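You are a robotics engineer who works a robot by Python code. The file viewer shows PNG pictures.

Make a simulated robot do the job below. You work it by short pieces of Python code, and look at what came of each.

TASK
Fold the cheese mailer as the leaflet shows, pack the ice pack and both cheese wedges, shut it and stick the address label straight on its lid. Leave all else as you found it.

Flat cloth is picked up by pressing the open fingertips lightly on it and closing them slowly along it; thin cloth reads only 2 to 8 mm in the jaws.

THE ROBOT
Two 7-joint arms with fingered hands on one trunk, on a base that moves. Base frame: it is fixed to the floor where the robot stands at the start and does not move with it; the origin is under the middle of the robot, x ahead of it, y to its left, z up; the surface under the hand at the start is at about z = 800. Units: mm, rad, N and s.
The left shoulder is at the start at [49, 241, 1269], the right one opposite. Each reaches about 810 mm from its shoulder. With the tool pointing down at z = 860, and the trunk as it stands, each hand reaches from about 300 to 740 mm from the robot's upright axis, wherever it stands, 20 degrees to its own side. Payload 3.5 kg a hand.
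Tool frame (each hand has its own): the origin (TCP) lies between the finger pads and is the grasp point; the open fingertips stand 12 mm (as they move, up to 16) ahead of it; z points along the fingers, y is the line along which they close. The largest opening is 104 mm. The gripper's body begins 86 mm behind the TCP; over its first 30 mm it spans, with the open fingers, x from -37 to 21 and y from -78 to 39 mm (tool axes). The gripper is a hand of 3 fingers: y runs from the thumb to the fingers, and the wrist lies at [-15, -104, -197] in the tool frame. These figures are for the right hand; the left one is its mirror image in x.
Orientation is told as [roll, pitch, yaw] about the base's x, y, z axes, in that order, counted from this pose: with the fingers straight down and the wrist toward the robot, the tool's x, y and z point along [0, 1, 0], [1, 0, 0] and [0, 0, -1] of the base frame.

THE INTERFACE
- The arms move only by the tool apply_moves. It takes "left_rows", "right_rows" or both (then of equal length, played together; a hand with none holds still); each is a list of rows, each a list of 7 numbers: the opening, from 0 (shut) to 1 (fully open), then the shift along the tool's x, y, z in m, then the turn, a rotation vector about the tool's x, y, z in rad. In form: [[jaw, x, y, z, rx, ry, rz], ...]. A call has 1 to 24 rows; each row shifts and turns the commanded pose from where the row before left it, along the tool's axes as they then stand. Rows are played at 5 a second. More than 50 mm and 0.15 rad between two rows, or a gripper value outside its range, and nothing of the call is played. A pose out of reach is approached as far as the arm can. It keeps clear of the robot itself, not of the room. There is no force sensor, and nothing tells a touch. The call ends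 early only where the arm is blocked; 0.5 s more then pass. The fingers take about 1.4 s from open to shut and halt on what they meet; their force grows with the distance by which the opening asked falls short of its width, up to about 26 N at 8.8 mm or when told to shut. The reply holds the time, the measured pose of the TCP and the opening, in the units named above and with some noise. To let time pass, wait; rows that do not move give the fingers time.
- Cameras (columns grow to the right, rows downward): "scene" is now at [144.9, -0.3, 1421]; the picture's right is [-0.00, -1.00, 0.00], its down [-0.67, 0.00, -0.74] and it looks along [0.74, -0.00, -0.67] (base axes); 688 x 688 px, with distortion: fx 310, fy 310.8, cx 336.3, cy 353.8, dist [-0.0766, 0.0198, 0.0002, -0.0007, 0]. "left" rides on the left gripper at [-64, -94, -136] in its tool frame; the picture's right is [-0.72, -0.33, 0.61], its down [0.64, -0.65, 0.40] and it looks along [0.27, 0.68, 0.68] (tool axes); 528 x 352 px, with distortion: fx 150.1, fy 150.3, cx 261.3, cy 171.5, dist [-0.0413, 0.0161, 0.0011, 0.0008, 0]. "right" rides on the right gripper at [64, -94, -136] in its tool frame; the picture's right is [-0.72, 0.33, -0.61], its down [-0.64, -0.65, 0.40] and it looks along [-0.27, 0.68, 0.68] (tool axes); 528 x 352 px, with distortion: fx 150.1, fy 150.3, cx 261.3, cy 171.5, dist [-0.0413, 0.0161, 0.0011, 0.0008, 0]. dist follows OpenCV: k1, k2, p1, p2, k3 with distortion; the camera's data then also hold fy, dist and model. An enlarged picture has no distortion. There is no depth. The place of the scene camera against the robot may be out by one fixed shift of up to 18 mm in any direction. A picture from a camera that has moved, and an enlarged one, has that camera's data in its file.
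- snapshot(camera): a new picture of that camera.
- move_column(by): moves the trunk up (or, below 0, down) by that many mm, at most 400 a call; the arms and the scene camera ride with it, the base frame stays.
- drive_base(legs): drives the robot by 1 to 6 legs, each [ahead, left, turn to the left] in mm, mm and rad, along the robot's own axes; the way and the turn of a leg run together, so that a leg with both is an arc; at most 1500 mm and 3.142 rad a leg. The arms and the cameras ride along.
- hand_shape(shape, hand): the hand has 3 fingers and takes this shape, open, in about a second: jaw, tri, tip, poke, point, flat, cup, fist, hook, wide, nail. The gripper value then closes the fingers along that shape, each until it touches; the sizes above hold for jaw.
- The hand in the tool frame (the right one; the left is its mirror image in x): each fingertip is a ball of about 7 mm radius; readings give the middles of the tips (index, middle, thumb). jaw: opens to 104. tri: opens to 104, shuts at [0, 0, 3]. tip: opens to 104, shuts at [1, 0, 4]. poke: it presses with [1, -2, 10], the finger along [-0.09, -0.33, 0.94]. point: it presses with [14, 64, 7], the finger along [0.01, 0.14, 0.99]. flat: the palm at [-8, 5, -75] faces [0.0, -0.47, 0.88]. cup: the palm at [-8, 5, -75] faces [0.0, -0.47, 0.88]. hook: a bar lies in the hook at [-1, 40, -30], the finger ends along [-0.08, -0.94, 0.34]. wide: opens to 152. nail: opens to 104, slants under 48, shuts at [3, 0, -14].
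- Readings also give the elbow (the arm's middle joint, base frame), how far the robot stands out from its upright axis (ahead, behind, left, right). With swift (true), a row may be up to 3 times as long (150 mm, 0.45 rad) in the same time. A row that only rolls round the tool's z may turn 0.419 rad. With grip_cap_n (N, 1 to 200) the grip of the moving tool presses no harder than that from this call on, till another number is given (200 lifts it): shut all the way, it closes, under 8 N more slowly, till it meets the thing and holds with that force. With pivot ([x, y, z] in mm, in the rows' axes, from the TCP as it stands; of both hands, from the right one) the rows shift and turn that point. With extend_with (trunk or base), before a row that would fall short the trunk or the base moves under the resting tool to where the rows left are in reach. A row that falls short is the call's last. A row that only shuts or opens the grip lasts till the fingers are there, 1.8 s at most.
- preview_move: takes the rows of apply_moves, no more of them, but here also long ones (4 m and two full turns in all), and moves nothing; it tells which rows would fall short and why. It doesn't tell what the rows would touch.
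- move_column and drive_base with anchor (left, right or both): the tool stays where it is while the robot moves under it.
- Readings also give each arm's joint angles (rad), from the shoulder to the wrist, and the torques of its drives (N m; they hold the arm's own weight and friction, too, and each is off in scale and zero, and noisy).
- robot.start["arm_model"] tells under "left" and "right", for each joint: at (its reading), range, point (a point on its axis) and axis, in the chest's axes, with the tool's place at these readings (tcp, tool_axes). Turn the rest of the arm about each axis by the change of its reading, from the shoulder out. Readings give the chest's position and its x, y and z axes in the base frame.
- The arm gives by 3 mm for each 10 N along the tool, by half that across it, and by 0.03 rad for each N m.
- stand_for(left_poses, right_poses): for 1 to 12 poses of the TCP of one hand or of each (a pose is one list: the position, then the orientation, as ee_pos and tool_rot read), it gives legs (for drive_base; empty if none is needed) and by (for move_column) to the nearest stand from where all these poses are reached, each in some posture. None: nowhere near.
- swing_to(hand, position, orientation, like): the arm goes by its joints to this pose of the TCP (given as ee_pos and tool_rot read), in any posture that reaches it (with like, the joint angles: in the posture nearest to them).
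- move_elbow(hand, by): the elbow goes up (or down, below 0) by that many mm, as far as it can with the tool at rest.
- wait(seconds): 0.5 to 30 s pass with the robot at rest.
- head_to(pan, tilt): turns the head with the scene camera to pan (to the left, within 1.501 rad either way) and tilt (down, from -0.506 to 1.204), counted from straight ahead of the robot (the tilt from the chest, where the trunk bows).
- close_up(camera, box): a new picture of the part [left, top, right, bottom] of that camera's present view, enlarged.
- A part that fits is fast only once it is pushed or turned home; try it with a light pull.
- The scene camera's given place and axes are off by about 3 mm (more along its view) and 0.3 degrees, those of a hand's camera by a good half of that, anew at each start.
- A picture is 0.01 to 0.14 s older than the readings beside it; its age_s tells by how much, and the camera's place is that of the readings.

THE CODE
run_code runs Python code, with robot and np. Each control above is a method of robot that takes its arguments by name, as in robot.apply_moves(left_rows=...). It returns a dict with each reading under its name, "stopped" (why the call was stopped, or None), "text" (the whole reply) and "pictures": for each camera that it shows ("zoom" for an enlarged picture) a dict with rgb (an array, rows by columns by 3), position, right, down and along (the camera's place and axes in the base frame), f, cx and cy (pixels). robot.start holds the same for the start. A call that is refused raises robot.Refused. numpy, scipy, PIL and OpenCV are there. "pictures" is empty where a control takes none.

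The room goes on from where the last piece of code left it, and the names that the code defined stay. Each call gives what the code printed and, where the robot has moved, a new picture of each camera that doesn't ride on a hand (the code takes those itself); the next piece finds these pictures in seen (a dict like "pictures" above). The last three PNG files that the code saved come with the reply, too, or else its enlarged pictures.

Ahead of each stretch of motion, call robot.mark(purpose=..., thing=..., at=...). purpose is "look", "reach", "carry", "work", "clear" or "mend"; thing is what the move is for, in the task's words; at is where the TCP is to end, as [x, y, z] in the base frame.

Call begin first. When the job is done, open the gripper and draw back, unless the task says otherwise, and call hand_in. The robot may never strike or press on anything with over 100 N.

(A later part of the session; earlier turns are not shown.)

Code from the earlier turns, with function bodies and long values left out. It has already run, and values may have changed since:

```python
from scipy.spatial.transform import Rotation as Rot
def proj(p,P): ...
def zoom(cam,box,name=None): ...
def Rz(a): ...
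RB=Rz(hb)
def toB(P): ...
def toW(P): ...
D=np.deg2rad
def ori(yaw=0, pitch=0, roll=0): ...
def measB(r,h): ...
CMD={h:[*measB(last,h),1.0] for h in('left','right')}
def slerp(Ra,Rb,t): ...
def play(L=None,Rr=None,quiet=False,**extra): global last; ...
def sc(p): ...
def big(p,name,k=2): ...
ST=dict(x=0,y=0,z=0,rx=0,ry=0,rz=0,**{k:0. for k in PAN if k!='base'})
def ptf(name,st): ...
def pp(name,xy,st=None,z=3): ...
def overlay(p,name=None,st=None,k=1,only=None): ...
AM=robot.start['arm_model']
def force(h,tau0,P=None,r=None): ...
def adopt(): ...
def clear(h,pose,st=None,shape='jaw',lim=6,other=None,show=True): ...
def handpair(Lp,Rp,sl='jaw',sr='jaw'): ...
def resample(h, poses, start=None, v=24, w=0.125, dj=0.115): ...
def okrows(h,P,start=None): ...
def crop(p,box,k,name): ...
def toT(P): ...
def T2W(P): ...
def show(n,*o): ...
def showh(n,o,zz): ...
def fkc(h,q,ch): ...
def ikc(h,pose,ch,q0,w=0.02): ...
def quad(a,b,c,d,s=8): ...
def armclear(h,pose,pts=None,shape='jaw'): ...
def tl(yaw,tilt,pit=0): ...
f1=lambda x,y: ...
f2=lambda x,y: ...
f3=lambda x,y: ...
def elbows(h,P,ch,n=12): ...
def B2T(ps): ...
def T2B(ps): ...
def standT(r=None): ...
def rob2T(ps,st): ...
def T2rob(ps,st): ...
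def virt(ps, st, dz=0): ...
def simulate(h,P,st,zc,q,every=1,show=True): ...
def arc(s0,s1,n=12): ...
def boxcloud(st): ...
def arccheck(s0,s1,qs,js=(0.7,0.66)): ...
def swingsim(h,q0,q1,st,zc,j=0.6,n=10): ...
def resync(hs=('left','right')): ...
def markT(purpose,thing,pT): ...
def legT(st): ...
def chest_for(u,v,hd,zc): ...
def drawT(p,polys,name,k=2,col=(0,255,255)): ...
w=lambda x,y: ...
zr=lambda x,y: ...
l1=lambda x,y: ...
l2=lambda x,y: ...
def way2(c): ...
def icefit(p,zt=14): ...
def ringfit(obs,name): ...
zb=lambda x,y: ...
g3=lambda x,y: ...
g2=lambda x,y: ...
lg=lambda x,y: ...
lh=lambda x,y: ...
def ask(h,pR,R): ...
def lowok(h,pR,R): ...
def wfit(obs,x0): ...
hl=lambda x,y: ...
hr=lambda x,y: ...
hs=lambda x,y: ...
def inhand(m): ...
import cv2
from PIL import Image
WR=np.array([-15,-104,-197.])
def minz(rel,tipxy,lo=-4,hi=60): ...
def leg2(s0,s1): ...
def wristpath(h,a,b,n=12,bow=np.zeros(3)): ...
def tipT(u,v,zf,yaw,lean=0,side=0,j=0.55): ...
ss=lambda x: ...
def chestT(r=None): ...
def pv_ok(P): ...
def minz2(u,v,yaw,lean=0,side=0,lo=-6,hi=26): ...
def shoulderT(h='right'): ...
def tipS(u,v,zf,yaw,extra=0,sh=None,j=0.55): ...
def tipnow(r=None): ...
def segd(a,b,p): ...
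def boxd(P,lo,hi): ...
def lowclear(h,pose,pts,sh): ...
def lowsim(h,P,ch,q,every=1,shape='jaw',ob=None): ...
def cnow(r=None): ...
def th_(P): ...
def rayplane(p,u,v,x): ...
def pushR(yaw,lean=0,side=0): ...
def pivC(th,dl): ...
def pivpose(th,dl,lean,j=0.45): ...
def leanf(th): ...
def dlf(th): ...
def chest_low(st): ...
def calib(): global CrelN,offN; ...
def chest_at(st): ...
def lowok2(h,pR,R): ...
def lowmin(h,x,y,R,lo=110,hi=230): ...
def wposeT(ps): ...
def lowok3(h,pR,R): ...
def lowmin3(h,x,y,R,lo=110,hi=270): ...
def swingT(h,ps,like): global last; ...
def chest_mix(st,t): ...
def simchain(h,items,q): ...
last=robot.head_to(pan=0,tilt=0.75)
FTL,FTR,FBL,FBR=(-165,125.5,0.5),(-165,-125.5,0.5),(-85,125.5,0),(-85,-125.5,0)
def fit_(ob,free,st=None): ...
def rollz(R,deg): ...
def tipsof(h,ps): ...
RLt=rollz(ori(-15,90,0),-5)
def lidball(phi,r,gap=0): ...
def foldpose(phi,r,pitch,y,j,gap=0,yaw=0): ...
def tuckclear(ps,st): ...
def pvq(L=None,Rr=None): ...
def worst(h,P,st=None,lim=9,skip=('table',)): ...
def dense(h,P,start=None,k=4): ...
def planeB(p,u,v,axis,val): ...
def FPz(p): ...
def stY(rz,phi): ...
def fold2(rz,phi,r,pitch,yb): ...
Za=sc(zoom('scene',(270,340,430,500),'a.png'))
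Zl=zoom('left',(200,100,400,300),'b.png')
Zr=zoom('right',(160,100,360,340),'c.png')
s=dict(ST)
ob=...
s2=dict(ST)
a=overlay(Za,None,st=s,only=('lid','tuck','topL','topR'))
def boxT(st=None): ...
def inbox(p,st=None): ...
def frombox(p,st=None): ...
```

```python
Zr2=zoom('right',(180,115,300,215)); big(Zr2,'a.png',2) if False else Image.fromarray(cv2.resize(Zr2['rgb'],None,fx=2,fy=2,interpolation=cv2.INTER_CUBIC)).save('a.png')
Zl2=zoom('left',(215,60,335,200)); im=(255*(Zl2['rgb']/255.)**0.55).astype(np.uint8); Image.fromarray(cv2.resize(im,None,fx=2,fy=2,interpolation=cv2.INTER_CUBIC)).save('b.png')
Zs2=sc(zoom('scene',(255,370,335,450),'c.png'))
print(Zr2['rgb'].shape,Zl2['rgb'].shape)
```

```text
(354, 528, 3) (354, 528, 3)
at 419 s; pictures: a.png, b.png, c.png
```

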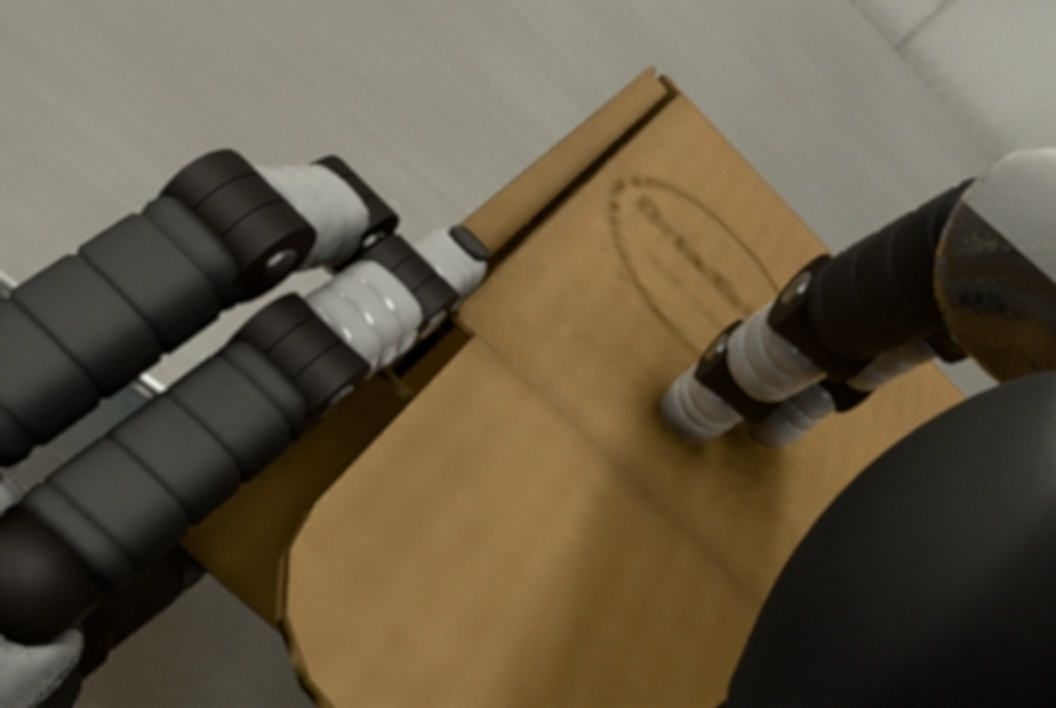

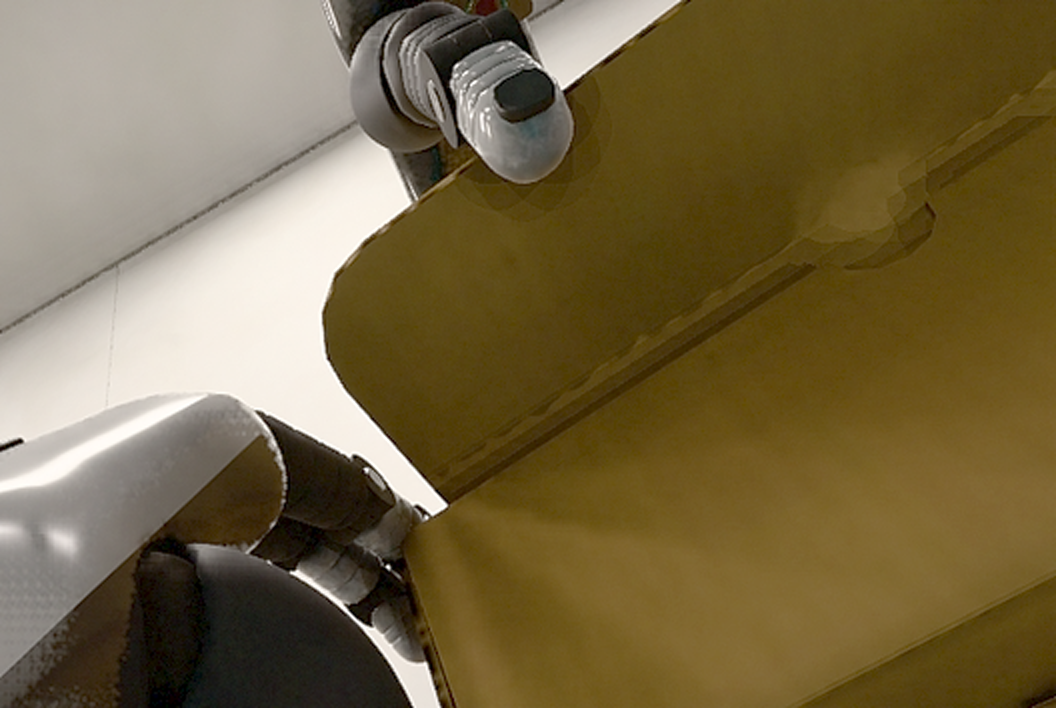

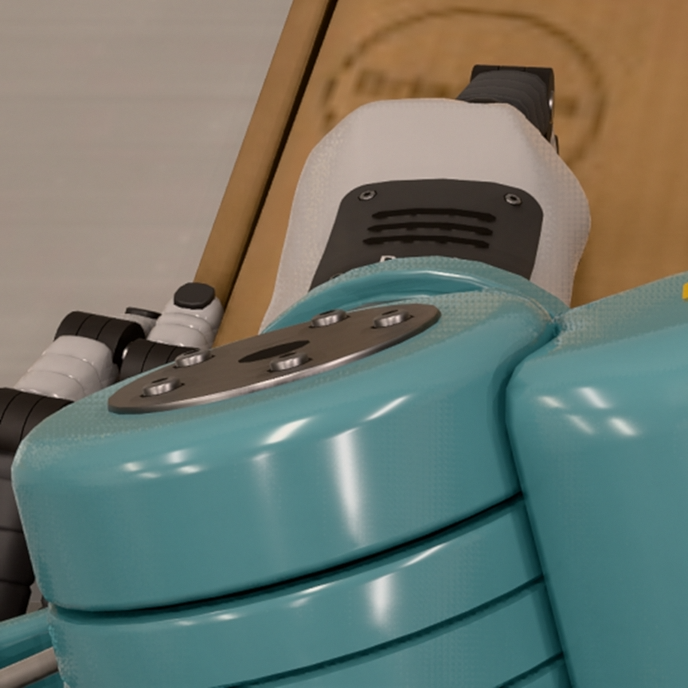

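```python
s=dict(ST)
ob=[((Za,130,61),'lid',(167,117,0)),((Za,585,107),'lid',(167,-117,0)),((Za,107,65),'topL',(82,210,0)),((Za,609,114),'topR',(82,-210,0)),
    ((Zl2,402/2,538/2),'front',FTL),((Zr,385,243),'lid',(331,-117,0)),((Zr2,652/2,68/2),'topL',(82,210,0)),((Zr2,678/2,90/2),'lid',(167,117,0)),
    ((Zr2,456/2,316/2),'lid',(331,117,0)),((Zr2,388/2,380/2),'front',FTL),((Zr2,290/2,545/2),'tuck',(392,113,0)),((Zl2,324/2,335/2),'tuck',(392,113,3))]
fit_(ob,['x','y','rz','lid','tuck','front'],s)
s2=dict(ST); fit_(ob,['x','y','z','rz','rx','lid','tuck','front'],s2)
for q in (s,s2): print(np.round(pp('lid',(331,0,0),q),1),np.round(pp('tuck',(407,0,0),q),1))
S0=dict(ST,x=0,y=0,z=0,rz=0,lid=91,tuck=-2,front=89)
print('now'); clear('left',[np.array([-69.1,130.4,42]),ori(-10,90,-5),0.8],S0,lim=4)
for yaw in (-15,-20,-25):
  for pit in (90,83):
    R=ori(yaw,pit,0); p=np.array([-66,0,43.]); t=tipsof('left',[p,R,0.81]); p[1]+=125.5-t[1,1]
    print(yaw,pit,np.round(p,1),np.round(tipsof('left',[p,R,0.81])).tolist()); clear('left',[p,R,0.81],S0,lim=3)
```

```text
{'x': -7.2, 'y': -5.7, 'rz': -5.2, 'lid': 87.6, 'tuck': -3.0, 'front': 86.5} res [1.6  1.7  2.19 0.51 4.2  1.17 2.51 2.19 1.65 7.22 1.33 2.57]
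{'x': -8.3, 'y': -4.7, 'z': 1.8, 'rz': -5.1, 'rx': 0.6, 'lid': 88.0, 'tuck': -2.1, 'front': 87.2} res [0.23 1.44 1.28 0.65 3.23 2.03 0.52 2.29 1.87 6.33 0.9  1.2 ]
[-84.1   1.3  94.7] [-159.2    8.1  103.2]
[-85.3   1.2  95.4] [-160.7    7.8  102.1]
now
{'flange-table': -110.9, 'cam-table': -68.9, 'palm-table': -21.6, 'ttip-table': -13.8, 'thumb-table': -13.8, 'thumb-base': -4.1, 'thumb-sideL': -3.2, 'index-topL': -2.0, 'thumb-front': -1.9, 'index-sideL': -1.2, 'ttip-base': -0.8, 'thumb-feL': -0.5, 'itip-topL': -0.2, 'ttip-sideL': 0.9, 'index-front': 1.0, 'index-inL': 1.4, 'itip-sideL': 1.5, 'itip-inL': 1.8, 'index-feL': 2.3, 'thumb-inL': 2.9, 'ttip-feL': 3.0, 'ttip-inL': 3.9}
-15 90 [-66.  115.9  43. ] [[-64.0, 109.0, 92.0], [-59.0, 126.0, 92.0], [-63.0, 115.0, -7.0]]
{'flange-table': -109.0, 'cam-table': -74.0, 'palm-table': -19.0, 'ttip-table': -13.5, 'thumb-table': -13.5, 'thumb-base': -5.3, 'thumb-front': -4.8, 'index-tuck': -4.5, 'thumb-feL': -2.0, 'thumb-sideL': -1.8, 'index-lid': -1.2, 'ttip-base': -1.1, 'index-front': 0.1, 'itip-lid': 0.2, 'thumb-inL': 0.4, 'mtip-topL': 0.6, 'middle-topL': 1.4, 'mtip-inL': 1.9, 'index-inL': 2.3, 'index-topL': 2.8, 'mtip-sideL': 2.9, 'middle-inL': 2.9}
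-15 83 [-66.  117.4  43. ] [[-58.0, 109.0, 91.0], [-54.0, 126.0, 91.0], [-69.0, 118.0, -7.0]]
{'flange-table': -84.2, 'cam-table': -56.1, 'ttip-table': -13.5, 'thumb-table': -12.8, 'thumb-base': -5.8, 'thumb-front': -5.4, 'palm-table': -3.9, 'thumb-sideL': -3.2, 'thumb-feL': -2.9, 'index-tuck': -2.1, 'ttip-base': -1.1, 'index-lid': -0.9, 'itip-lid': -0.6, 'mtip-topL': -0.2, 'thumb-inL': 0.3, 'mtip-inL': 1.1, 'middle-topL': 1.3, 'index-front': 1.6, 'mtip-sideL': 2.1, 'index-inL': 2.6, 'index-topL': 2.7, 'middle-inL': 2.8}
-20 90 [-66.  116.5  43. ] [[-65.0, 110.0, 92.0], [-59.0, 126.0, 92.0], [-63.0, 116.0, -7.0]]
{'flange-table': -109.0, 'cam-table': -74.0, 'palm-table': -19.0, 'ttip-table': -13.5, 'thumb-table': -13.5, 'thumb-base': -5.5, 'thumb-front': -5.0, 'thumb-sideL': -3.8, 'thumb-feL': -2.6, 'index-tuck': -2.5, 'ttip-base': -1.1, 'index-lid': -1.1, 'index-front': 0.1, 'thumb-inL': 0.1, 'itip-lid': 0.2, 'mtip-topL': 0.6, 'index-inL': 0.9, 'index-topL': 1.1, 'middle-topL': 1.5, 'mtip-inL': 1.9, 'mtip-sideL': 2.9, 'ttip-inL': 3.0}
-20 83 [-66.  118.5  43. ] [[-59.0, 110.0, 91.0], [-53.0, 126.0, 91.0], [-69.0, 120.0, -7.0]]
{'flange-table': -84.2, 'cam-table': -56.1, 'ttip-table': -13.5, 'thumb-table': -12.8, 'thumb-base': -5.8, 'thumb-front': -5.6, 'thumb-sideL': -5.3, 'palm-table': -3.9, 'thumb-feL': -3.3, 'ttip-base': -1.1, 'index-lid': -0.9, 'itip-lid': -0.6, 'index-tuck': -0.6, 'mtip-topL': -0.2, 'thumb-inL': 0.2, 'index-topL': 1.0, 'mtip-inL': 1.1, 'index-inL': 1.2, 'middle-topL': 1.3, 'index-front': 1.6, 'mtip-sideL': 2.1, 'middle-inL': 3.0}
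-25 90 [-66.  117.1  43. ] [[-65.0, 110.0, 92.0], [-58.0, 126.0, 92.0], [-64.0, 116.0, -7.0]]
{'flange-table': -109.0, 'cam-table': -74.0, 'palm-table': -19.0, 'ttip-table': -13.5, 'thumb-table': -13.5, 'thumb-base': -6.0, 'thumb-sideL': -5.0, 'thumb-front': -4.9, 'thumb-feL': -2.9, 'ttip-base': -1.1, 'index-tuck': -1.1, 'index-lid': -1.0, 'index-topL': -0.4, 'index-inL': -0.0, 'thumb-inL': -0.0, 'index-front': 0.1, 'itip-lid': 0.2, 'mtip-topL': 0.6, 'middle-topL': 1.5, 'mtip-inL': 1.9, 'index-sideL': 2.8, 'ttip-inL': 2.8, 'mtip-sideL': 2.9}
-25 83 [-66.  119.7  43. ] [[-60.0, 110.0, 91.0], [-53.0, 126.0, 91.0], [-69.0, 121.0, -7.0]]
{'flange-table': -84.2, 'cam-table': -56.1, 'ttip-table': -13.5, 'thumb-table': -12.8, 'thumb-base': -6.1, 'thumb-sideL': -5.9, 'palm-table': -3.9, 'thumb-front': -3.8, 'thumb-feL': -3.1, 'ttip-base': -1.1, 'index-lid': -0.9, 'itip-lid': -0.6, 'index-topL': -0.5, 'mtip-topL': -0.2, 'index-tuck': 0.3, 'index-inL': 0.3, 'thumb-inL': 0.7, 'mtip-inL': 1.1, 'middle-topL': 1.4, 'index-front': 1.6, 'mtip-sideL': 2.1, 'ttip-sideL': 2.7, 'index-sideL': 2.9}
at 419 s; pictures: none, as the robot has not moved
```

```python
ST.update(x=-7.6,y=-5.3,rz=-5.1,lid=87.8,tuck=-2.5,front=87)
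p,R,j=CMD['right']
tq0={h:np.array(last[h+'_joint torques']) for h in CMD}
P=[[p+np.array([-3,0.3,0]),R,j],[p+np.array([-6,0.6,-1.5]),R,j],[p+np.array([-6.3,0.6,-5]),R,j]]
robot.mark(purpose='mend',thing='mailer lid (the mailer serves to stand up the fallen ice pack)',at=[float(v) for v in toW(P[-1][0])])
play(None,P,quiet=True)
def tipsbox(h):
    p,R=measB(last,h); return np.round(inbox(np.array(last[h+'_fingertips'])@R.T+p),1).tolist()
for h in CMD:
    print(h,tipsbox(h),last[h+'_fingertips'],np.round(force(h,tq0[h])[0]@RB,1), np.round(measB(last,h)[0]-CMD[h][0],1))
Zr2=zoom('right',(180,115,300,215)); Image.fromarray(cv2.resize(Zr2['rgb'],None,fx=2,fy=2,interpolation=cv2.INTER_CUBIC)).save('a.png')
Zl2=zoom('left',(215,60,335,200)); im=(255*(Zl2['rgb']/255.)**0.55).astype(np.uint8); Image.fromarray(cv2.resize(im,None,fx=2,fy=2,interpolation=cv2.INTER_CUBIC)).save('b.png')
```

```text
left [[-68.8, 125.6, 88.9], [-66.0, 140.7, 75.3], [-67.4, 124.4, -6.8]] [[-5.9, 47.0, 4.0], [10.6, 34.7, 4.1], [1.2, -48.5, 5.2]] [ 4.3 -2.  -0.9] [-0.2  1.3  0.1]
right [[-54.4, 73.0, 94.3], [-46.1, 56.0, 96.1], [-159.5, 59.1, 79.1]] [[6.3, 51.5, 4.2], [-11.3, 58.6, 3.7], [0.6, -55.4, 0.6]] [-5.2  0.8  4. ] [-2.3 -1.1  0.1]
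at 420 s; pictures: scene, a.png, b.png
```

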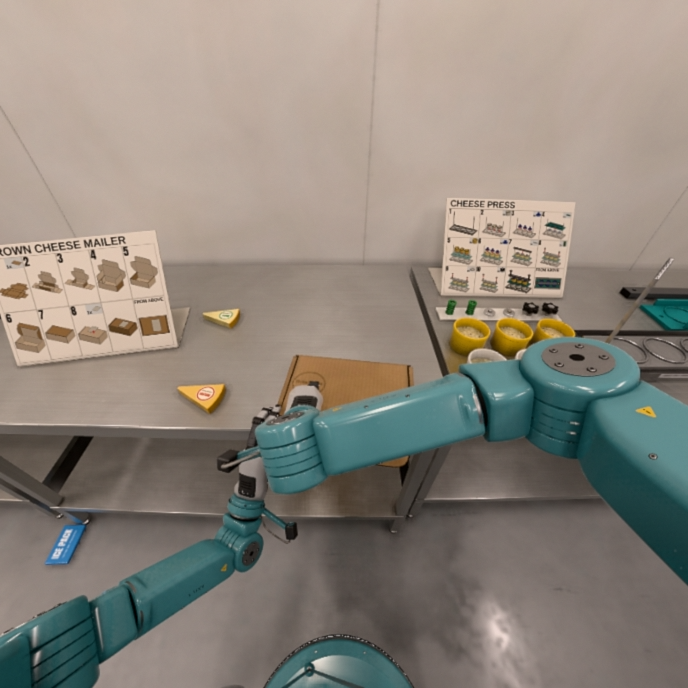

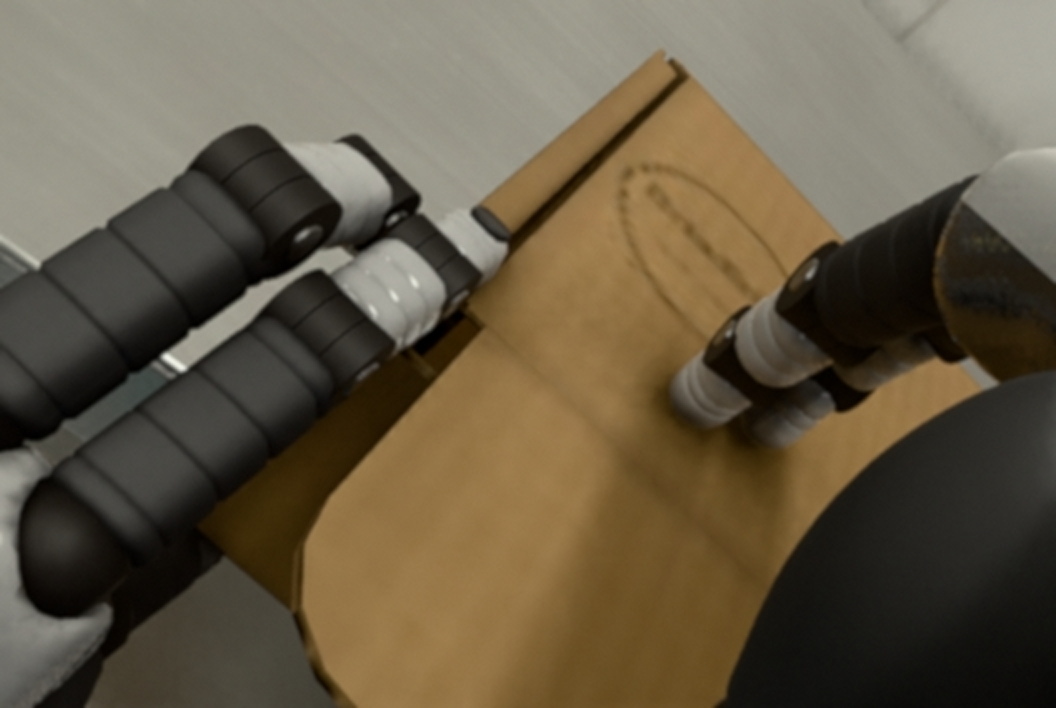

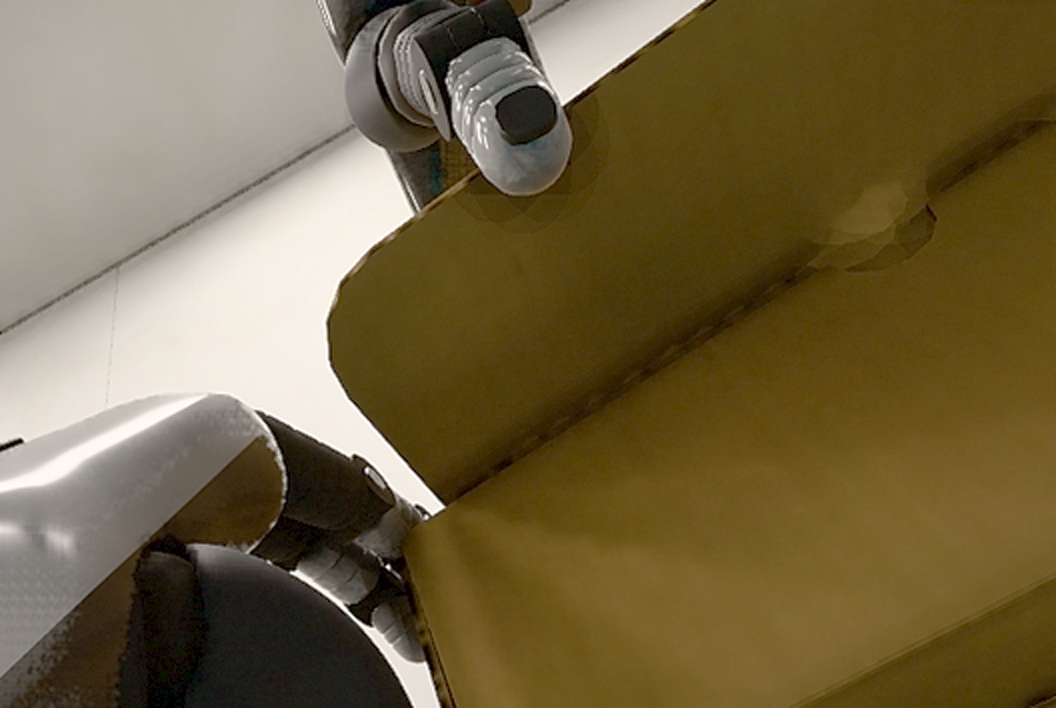

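```python
EDGE=np.array([87.5,0,85.])
def Ry(a): return Rot.from_euler('y',a,degrees=True).as_matrix()
def grip(h,yaw,pit,x=-66,z=43,j=0.70):
    sg=1 if h=='left' else -1
    R=ori(-sg*yaw,pit,0); p=np.array([x,0,z],float); t=tipsof(h,[p,R,0.81]); p[1]+=sg*125.5-t[1,1]
    return [p,R,j]
def handfrom(g,E,th,yaw=0,roll=0):
    Rb=Rz(D(yaw))@Rot.from_euler('x',roll,degrees=True).as_matrix()@Ry(th); t=np.array(E,float)-Rb@EDGE
    return [t+Rb@g[0],Rb@g[1],g[2]]
ch=chest_low((0,0,0))
qL=np.array(last['left_joint angles']); qR=np.array(last['right_joint angles'])
print(np.round(AM['left']['range'],2).tolist()); print(np.round(AM['right']['range'],2).tolist())
for yaw,pit in ((15,90),(20,90),(20,85),(25,85),(25,80)):
    g=grip('left',yaw,pit); out=[]
    for X in (340,370,400,430):
        ps=handfrom(g,[X,0,9-800],90); w=ps[0]+ps[1]@(WR*[-1,1,1]); sh=fkc('left',qL,ch)[2][1]
        out.append((X,int(w[2]+800),int(np.linalg.norm(w-sh))))
    print(yaw,pit,out)
pts=fkc('left',qL,ch)[2]; print(np.round(pts+[0,0,800]), np.linalg.norm(pts[3]-pts[1]),np.linalg.norm(pts[5]-pts[3]))
```

```text
[[-1.15, 2.97], [-0.4, 2.57], [-2.57, 2.57], [0.03, 2.51], [-2.86, 2.86], [-2.01, 2.01], [-3.0, 3.0]]
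[[-1.15, 2.97], [-0.4, 2.57], [-2.57, 2.57], [0.03, 2.51], [-2.86, 2.86], [-2.01, 2.01], [-3.0, 3.0]]
15 90 [(340, 348, 550), (370, 348, 551), (400, 348, 554), (430, 348, 558)]
20 90 [(340, 342, 555), (370, 342, 556), (400, 342, 558), (430, 342, 563)]
20 85 [(340, 350, 547), (370, 350, 549), (400, 350, 553), (430, 350, 558)]
25 85 [(340, 342, 554), (370, 342, 556), (400, 342, 560), (430, 342, 565)]
25 80 [(340, 348, 549), (370, 348, 552), (400, 348, 557), (430, 348, 563)]
[[187. 173. 896.]
 [187. 240. 896.]
 [182. 269. 810.]
 [182. 310. 601.]
 [204. 284. 514.]
 [267. 184. 366.]
 [319. 174. 382.]] 303.00173417515043 279.9266893533246
at 420 s; pictures: none, as the robot has not moved
```

```python
p,R,j=CMD['left']
P=[[p+[0,0.3,0.5],R,0.82],[p+[0,0.7,1.5],R,0.93],[p+[0,1,2.0],R,0.96]]
robot.mark(purpose='mend',thing='mailer: shift the left grip onto the lid',at=[float(v) for v in toW(P[-1][0]+[0,-15,0])])
play(P,None,quiet=True)
for h in CMD:
    print(h,tipsbox(h),last[h+'_fingertips'],np.round(measB(last,h)[0]-CMD[h][0],1))
Za=sc(zoom('scene',(270,340,430,500),'c.png'))
Zr2=zoom('right',(180,115,300,215)); Image.fromarray(cv2.resize(Zr2['rgb'],None,fx=2,fy=2,interpolation=cv2.INTER_CUBIC)).save('a.png')
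Zl2=zoom('left',(205,90,365,270)); im=(255*(Zl2['rgb']/255.)**0.55).astype(np.uint8); Image.fromarray(cv2.resize(im,None,fx=2,fy=2,interpolation=cv2.INTER_CUBIC)).save('b.png')
```

```text
left [[-67.9, 127.6, 99.3], [-64.1, 144.3, 96.4], [-70.0, 123.7, -15.4]] [[-6.5, 57.0, 2.8], [10.8, 55.7, 3.7], [-0.6, -57.6, 1.2]] [ 1.9  1.5 -1.6]
right [[-57.6, 72.3, 92.7], [-45.9, 56.5, 96.5], [-159.4, 59.4, 78.2]] [[5.4, 47.7, 5.6], [-11.3, 58.6, 3.7], [0.7, -55.7, 1.6]] [-2.1 -0.8  0.4]
at 423 s; pictures: scene, c.png, a.png, b.png
```

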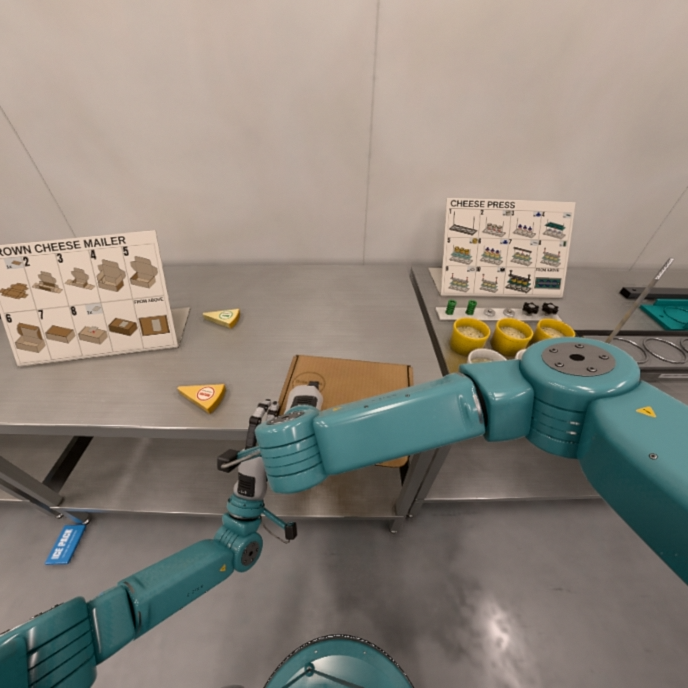

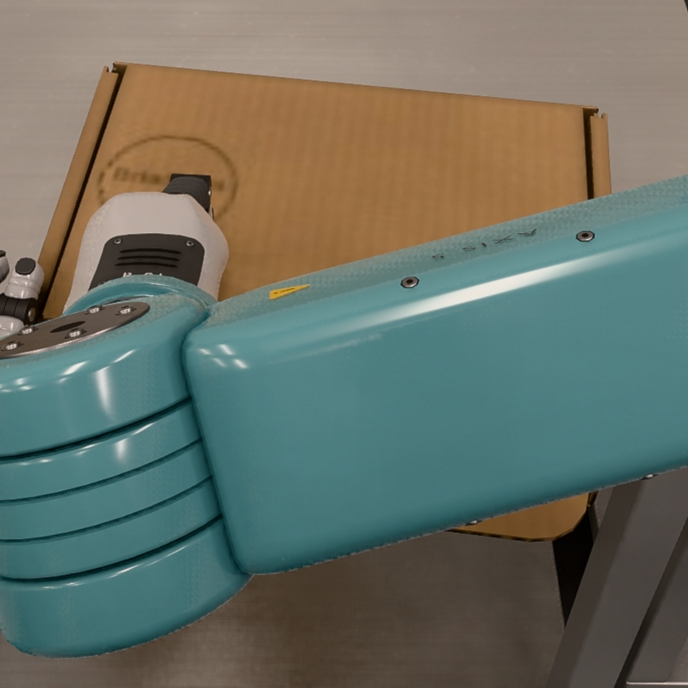

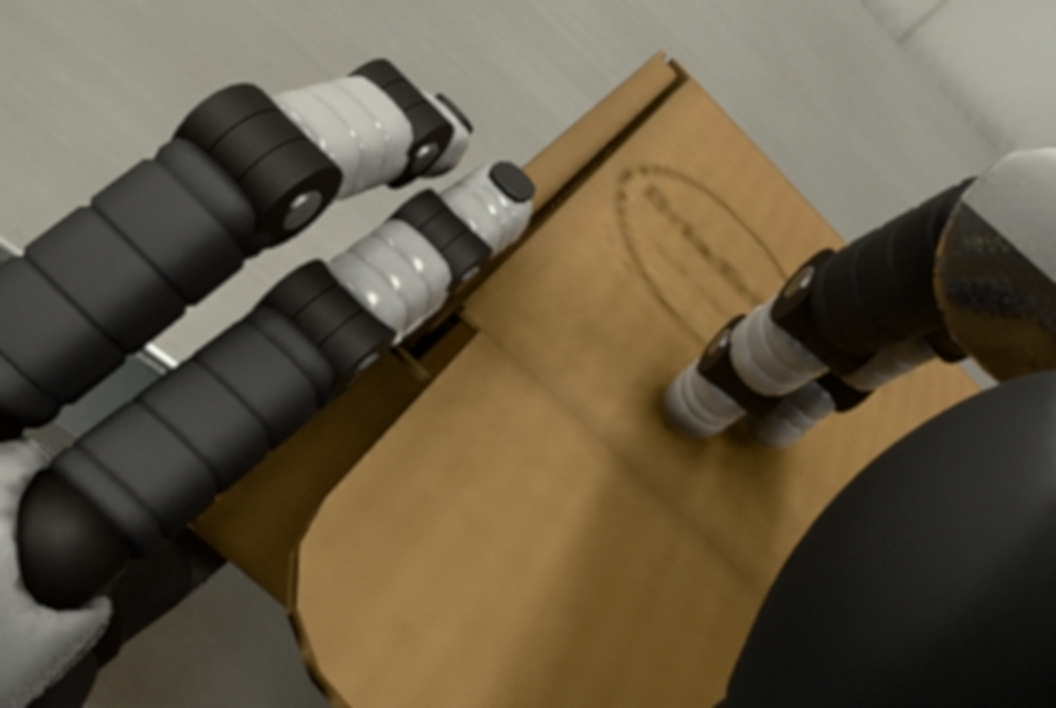

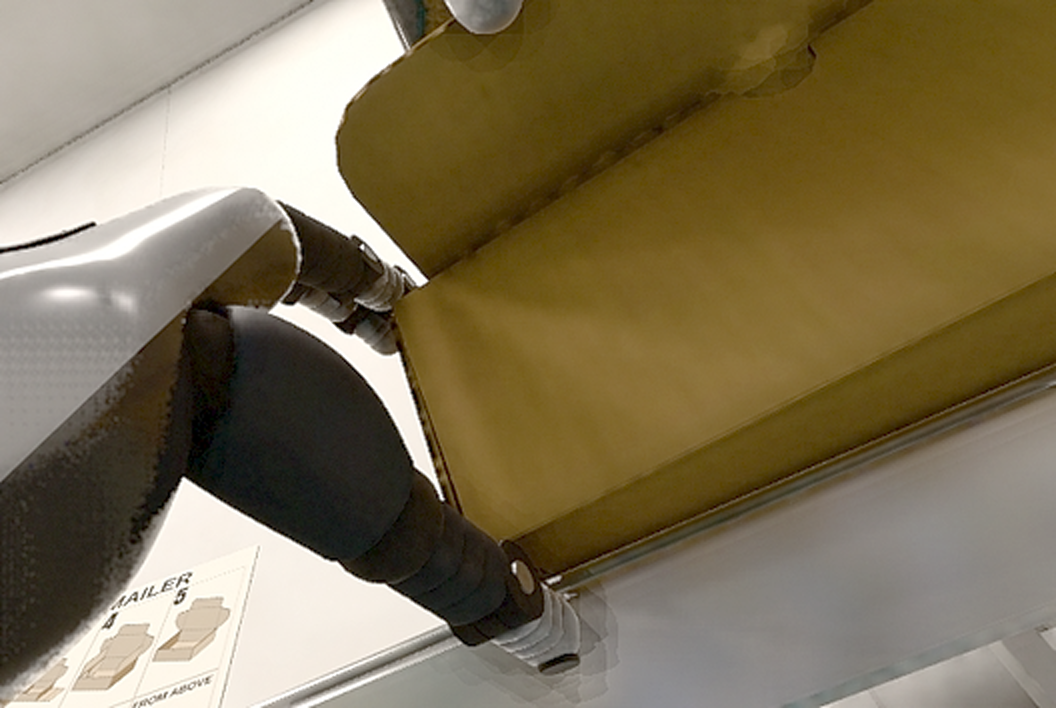

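```python
s=dict(ST)
ob=[((Za,127,63),'lid',(167,117,0)),((Za,583,106),'lid',(167,-117,0)),((Za,105,67),'topL',(82,210,0)),((Za,607,114),'topR',(82,-210,0)),
    ((Zl2,394/2,308/2),'front',FTL),((Zr2,660/2,51/2),'topL',(82,210,0)),((Zr2,686/2,75/2),'lid',(167,117,0)),
    ((Zr2,463/2,310/2),'lid',(331,117,0)),((Zr2,396/2,343/2),'front',FTL),((Zr2,297/2,548/2),'tuck',(392,113,0)),((Zl2,336/2,150/2),'tuck',(392,113,3))]
fit_(ob,['x','y','rz','lid','tuck','front'],s)
s2=dict(ST); fit_(ob,['x','y','z','rz','rx','lid','tuck','front'],s2)
for q in (s,s2): print(np.round(pp('lid',(331,0,0),q),1),np.round(pp('tuck',(407,0,0),q),1),np.round(pp('topL',(-62,213.5,0),q),1))
# the flat in relation to the index tip, both seen by the right camera
p,R=measB(last,'left'); tips=np.array(last['left_fingertips'])@R.T+p
im=overlay(Zr2,None,st=s,k=2,only=('lid','tuck','topL','front'))
for t in tips:
    uv=proj(Zr2,toW(t)[None])[0]*2; cv2.circle(im,(int(uv[0]),int(uv[1])),5,(255,0,0),-1)
Image.fromarray(im).save('a.png')
im=overlay(Za,None,st=s,k=1,only=('lid','topL','topR'))
for t in tips:
    uv=proj(Za,toW(t)[None])[0]; cv2.circle(im,(int(uv[0]),int(uv[1])),3,(255,0,0),-1)
Image.fromarray(im).save('b.png'); print(np.round(tips,1))
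```

```text
{'x': -8.8, 'y': -5.4, 'rz': -4.7, 'lid': 89.1, 'tuck': -2.7, 'front': 87.8} res [2.3  0.87 2.95 0.28 2.91 1.97 1.28 1.5  3.75 1.87 2.78]
{'x': -10.2, 'y': -4.8, 'z': 1.9, 'rz': -4.7, 'rx': 0.4, 'lid': 89.6, 'tuck': -2.8, 'front': 88.7} res [1.21 0.55 2.16 0.44 2.45 0.69 2.4  1.55 2.88 1.01 1.62]
[-86.    0.9  90.6] [-161.4    7.1   96.7] [-60.3 125.   84.5]
[-87.5   1.   90.8] [-162.9    7.1   96.3] [-61.8 125.   87.2]
[[-63.9 127.8  99.3]
 [-58.6 144.1  96.4]
 [-66.4 124.2 -15.4]]
at 423 s; pictures: a.png, b.png
```

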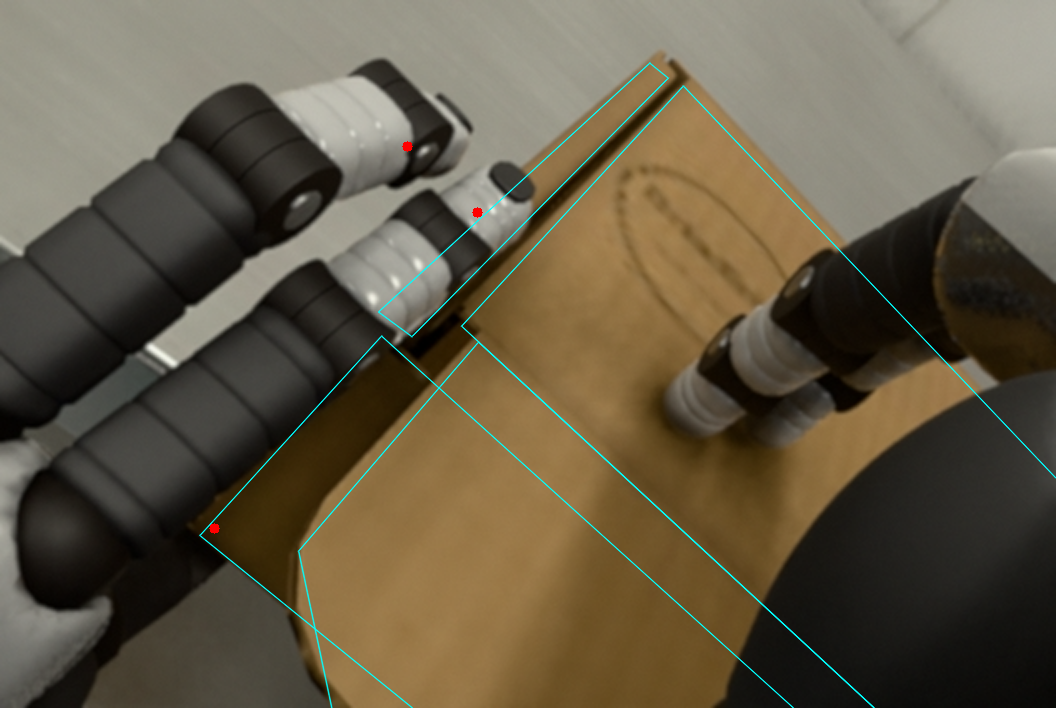

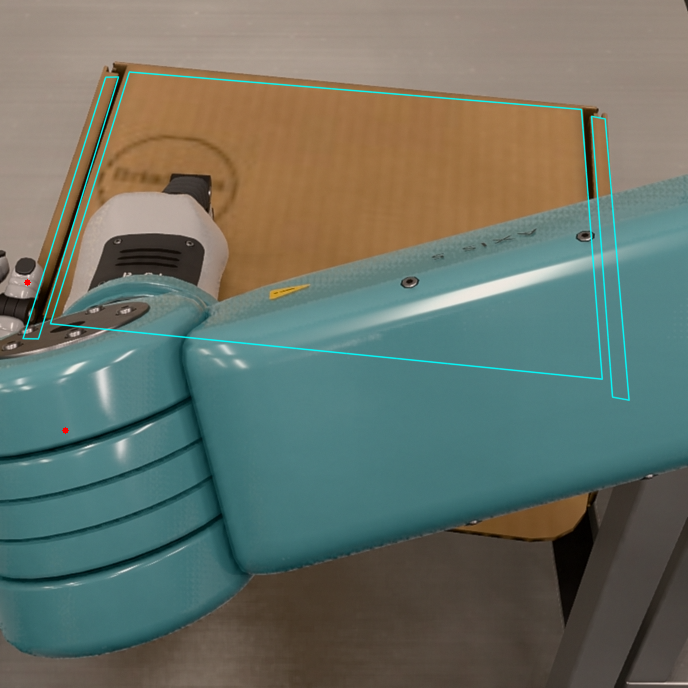

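```python
ST.update(x=-9.3,y=-5.1,rz=-4.7,lid=89.5,tuck=-2.8,front=88); adopt()
def grip(h,yaw=20,pit=87,x=-66,z=43,j=0.70,ym=124.8):
    sg=1 if h=='left' else -1
    R=ori(-sg*yaw,pit,0); p=np.array([x,0,z],float); t=tipsof(h,[p,R,0.81]); p[1]+=sg*ym-t[1,1]
    return [p,R,j]
gL=grip('left'); gR=grip('right')
print(np.round(CMD['left'][0],1),np.round(gL[0],1),np.round(tipsof('left',[gL[0],gL[1],0.81]),1).tolist())
A=[gL[0]+[-1.5,-0.5,4.5],gL[1],1.0]
P=resample('left',[A],v=5,w=0.05)
print(len(P),worst('left',dense('left',P),lim=3))
print(handpair(A,CMD['right']), pvq(P))
print(np.round([toB(T2W([14.3,v,0])) for v in (-960,-1095,-1230)],1))
```

```text
[-69.4 128.3  43.5] [-66.  116.6  43. ] [[-62.4, 108.9, 91.9], [-56.3, 124.8, 91.9], [-65.9, 116.6, -7.2]]
4 {'thumb-base': -2.0, 'thumb-front': -1.0, 'thumb-sideL': -0.3, 'thumb-feL': 1.4, 'index-tuck': 0.3}
(np.float64(21.7), np.str_('itip'), np.str_('index')) every row is in reach
[[ -49.4  134.     0. ]
 [ -35.5   -0.3    0. ]
 [ -21.5 -134.6    0. ]]
at 425 s; pictures: scene
```

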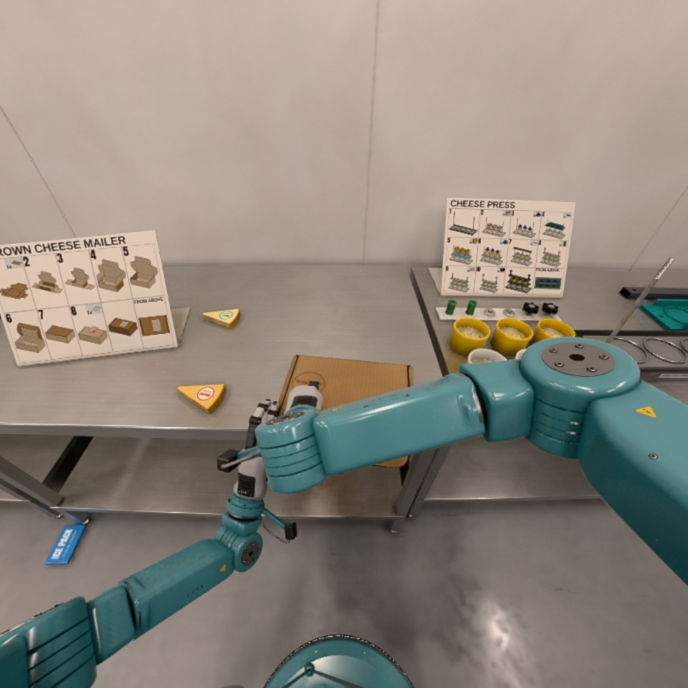

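```python
A=[gL[0]+[-2,-1.0,3.3],gL[1],1.0]
P=resample('left',[A],v=5,w=0.05)
play(P,None,quiet=True)
for h in CMD:
    print(h,tipsbox(h),np.round(measB(last,h)[0]-CMD[h][0],1))
Za=sc(zoom('scene',(240,350,360,470),'c.png'))
Zr2=zoom('right',(180,115,300,215)); Image.fromarray(cv2.resize(Zr2['rgb'],None,fx=2,fy=2,interpolation=cv2.INTER_CUBIC)).save('a.png')
Zl2=zoom('left',(205,90,365,270)); im=(255*(Zl2['rgb']/255.)**0.55).astype(np.uint8); Image.fromarray(cv2.resize(im,None,fx=2,fy=2,interpolation=cv2.INTER_CUBIC)).save('b.png')
```

```text
left [[-64.5, 109.3, 103.8], [-57.5, 124.6, 106.7], [-70.0, 117.9, -13.1]] [0.2 1.5 0.7]
right [[-53.4, 72.7, 93.4], [-43.5, 56.3, 96.1], [-156.7, 61.2, 79.0]] [-1.7 -1.3  0.2]
at 430 s; pictures: scene, c.png, a.png, b.png
```

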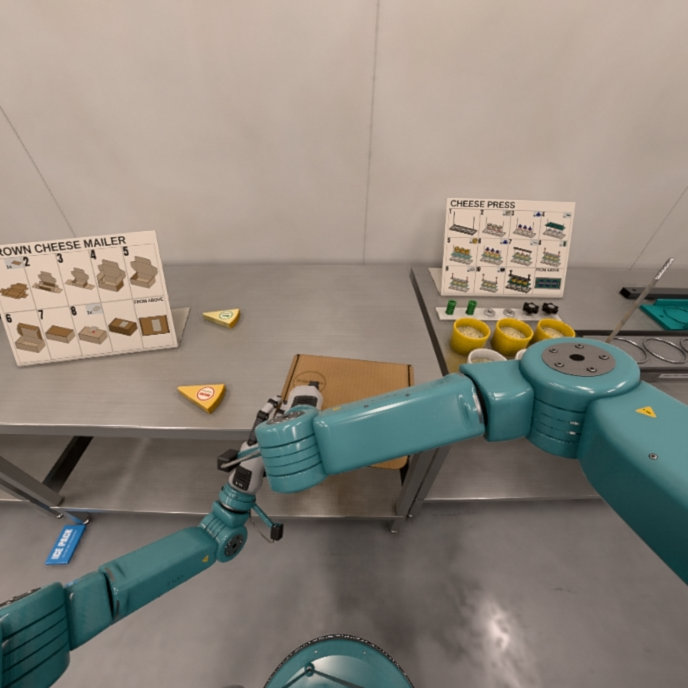

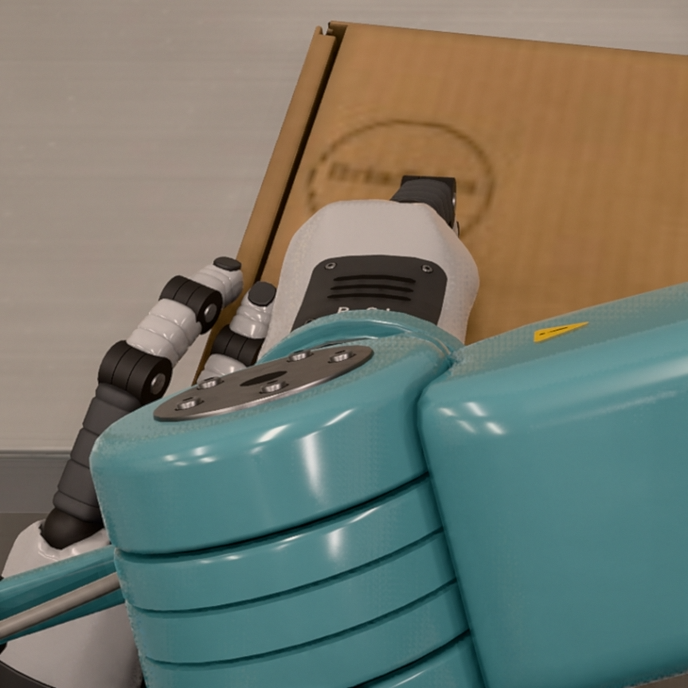

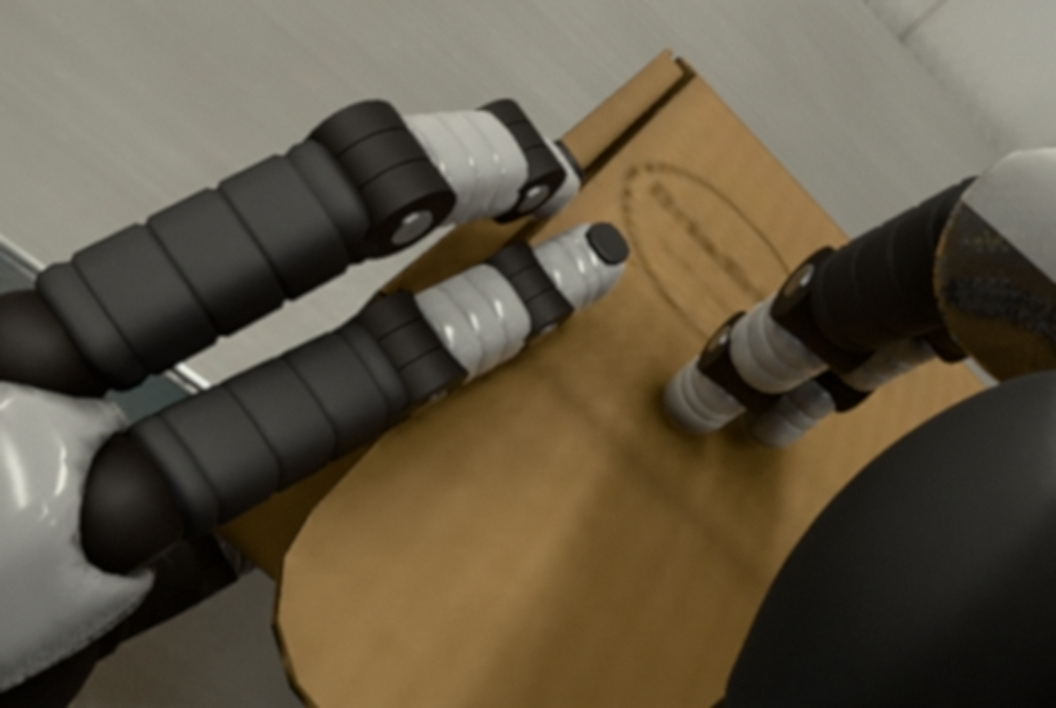

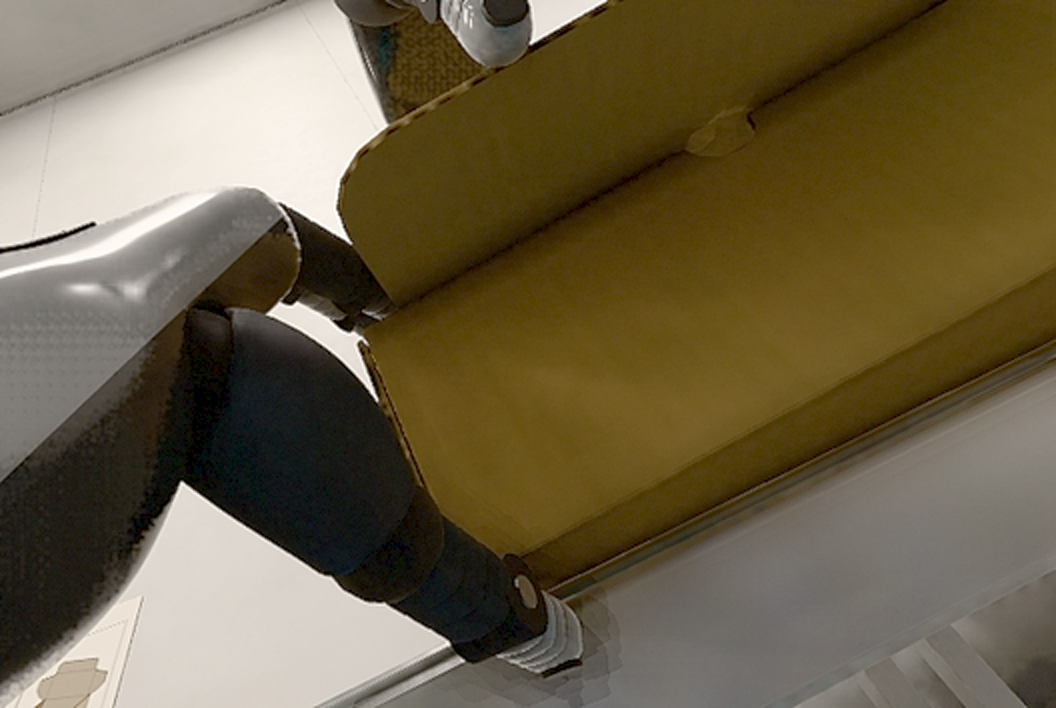

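```python
Zb=sc(zoom('scene',(270,340,430,500),'a.png'))
s=dict(ST)
ob=[((Za,346,25),'lid',(167,117,0)),((Za,316,27),'topL',(82,210,0)),
    ((Zl2,366/2,330/2),'front',FTL),((Zr2,668/2,48/2),'topL',(82,210,0)),((Zr2,694/2,73/2),'lid',(167,117,0)),
    ((Zr2,283/2,558/2),'tuck',(392,113,0)),((Zl2,339/2,200/2),'tuck',(392,113,3))]
fit_(ob,['x','y','rz','tuck'],s)
print(np.round(pp('topL',(-58,213.5,0),s),1))
```

```text
{'x': 2.6, 'y': 0.1, 'rz': -0.4, 'tuck': 3.6} res [1.11 3.31 4.26 2.23 1.29 0.77 1.11]
[-54.5 126.3  84.5]
at 432 s; pictures: a.png
```

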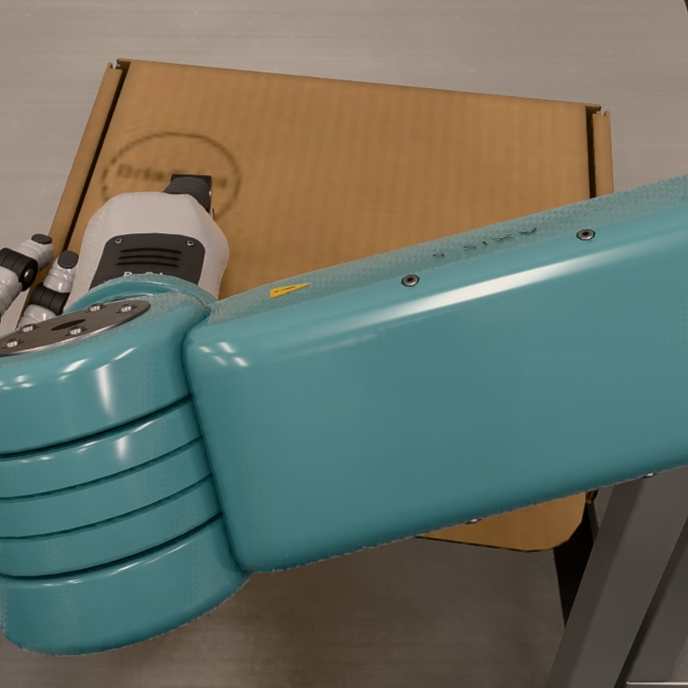

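```python
ST.update(x=2,y=-1.2,rz=-0.15,tuck=3.6); adopt()
p0,R0,_=CMD['left']; tgt=gL[0]+[-1.0,-1.3,-0.3]
P=[[p0+(tgt-p0)*f,slerp(R0,gL[1],f),j] for f,j in ((0.4,0.92),(0.8,0.84),(1,0.77),(1,0.71),(1,0.71),(1,0.71))]
play(P,None,quiet=True,grip_cap_n=26)
for h in CMD:
    print(h,tipsbox(h),last[h+'_fingertips'],last[h+'_finger_gap'],np.round(measB(last,h)[0]-CMD[h][0],1))
Za=sc(zoom('scene',(240,350,360,470),'c.png'))
Zr2=zoom('right',(180,115,300,215)); Image.fromarray(cv2.resize(Zr2['rgb'],None,fx=2,fy=2,interpolation=cv2.INTER_CUBIC)).save('a.png')
Zl2=zoom('left',(205,90,365,270)); im=(255*(Zl2['rgb']/255.)**0.55).astype(np.uint8); Image.fromarray(cv2.resize(im,None,fx=2,fy=2,interpolation=cv2.INTER_CUBIC)).save('b.png')
```

```text
left [[-61.3, 108.9, 90.0], [-55.2, 125.8, 91.0], [-64.2, 116.3, -3.0]] [[-6.9, 47.1, 4.6], [11.0, 48.2, 4.5], [-0.5, -46.0, 4.2]] 83.6 [1.4 2.2 0.5]
right [[-49.8, 74.9, 95.5], [-46.0, 57.6, 95.5], [-162.3, 60.0, 76.9]] [[6.2, 56.1, 3.3], [-11.3, 58.6, 3.7], [-0.4, -58.7, 2.0]] 95.6 [-2.  -1.1 -0.3]
at 436 s; pictures: scene, c.png, a.png, b.png
```

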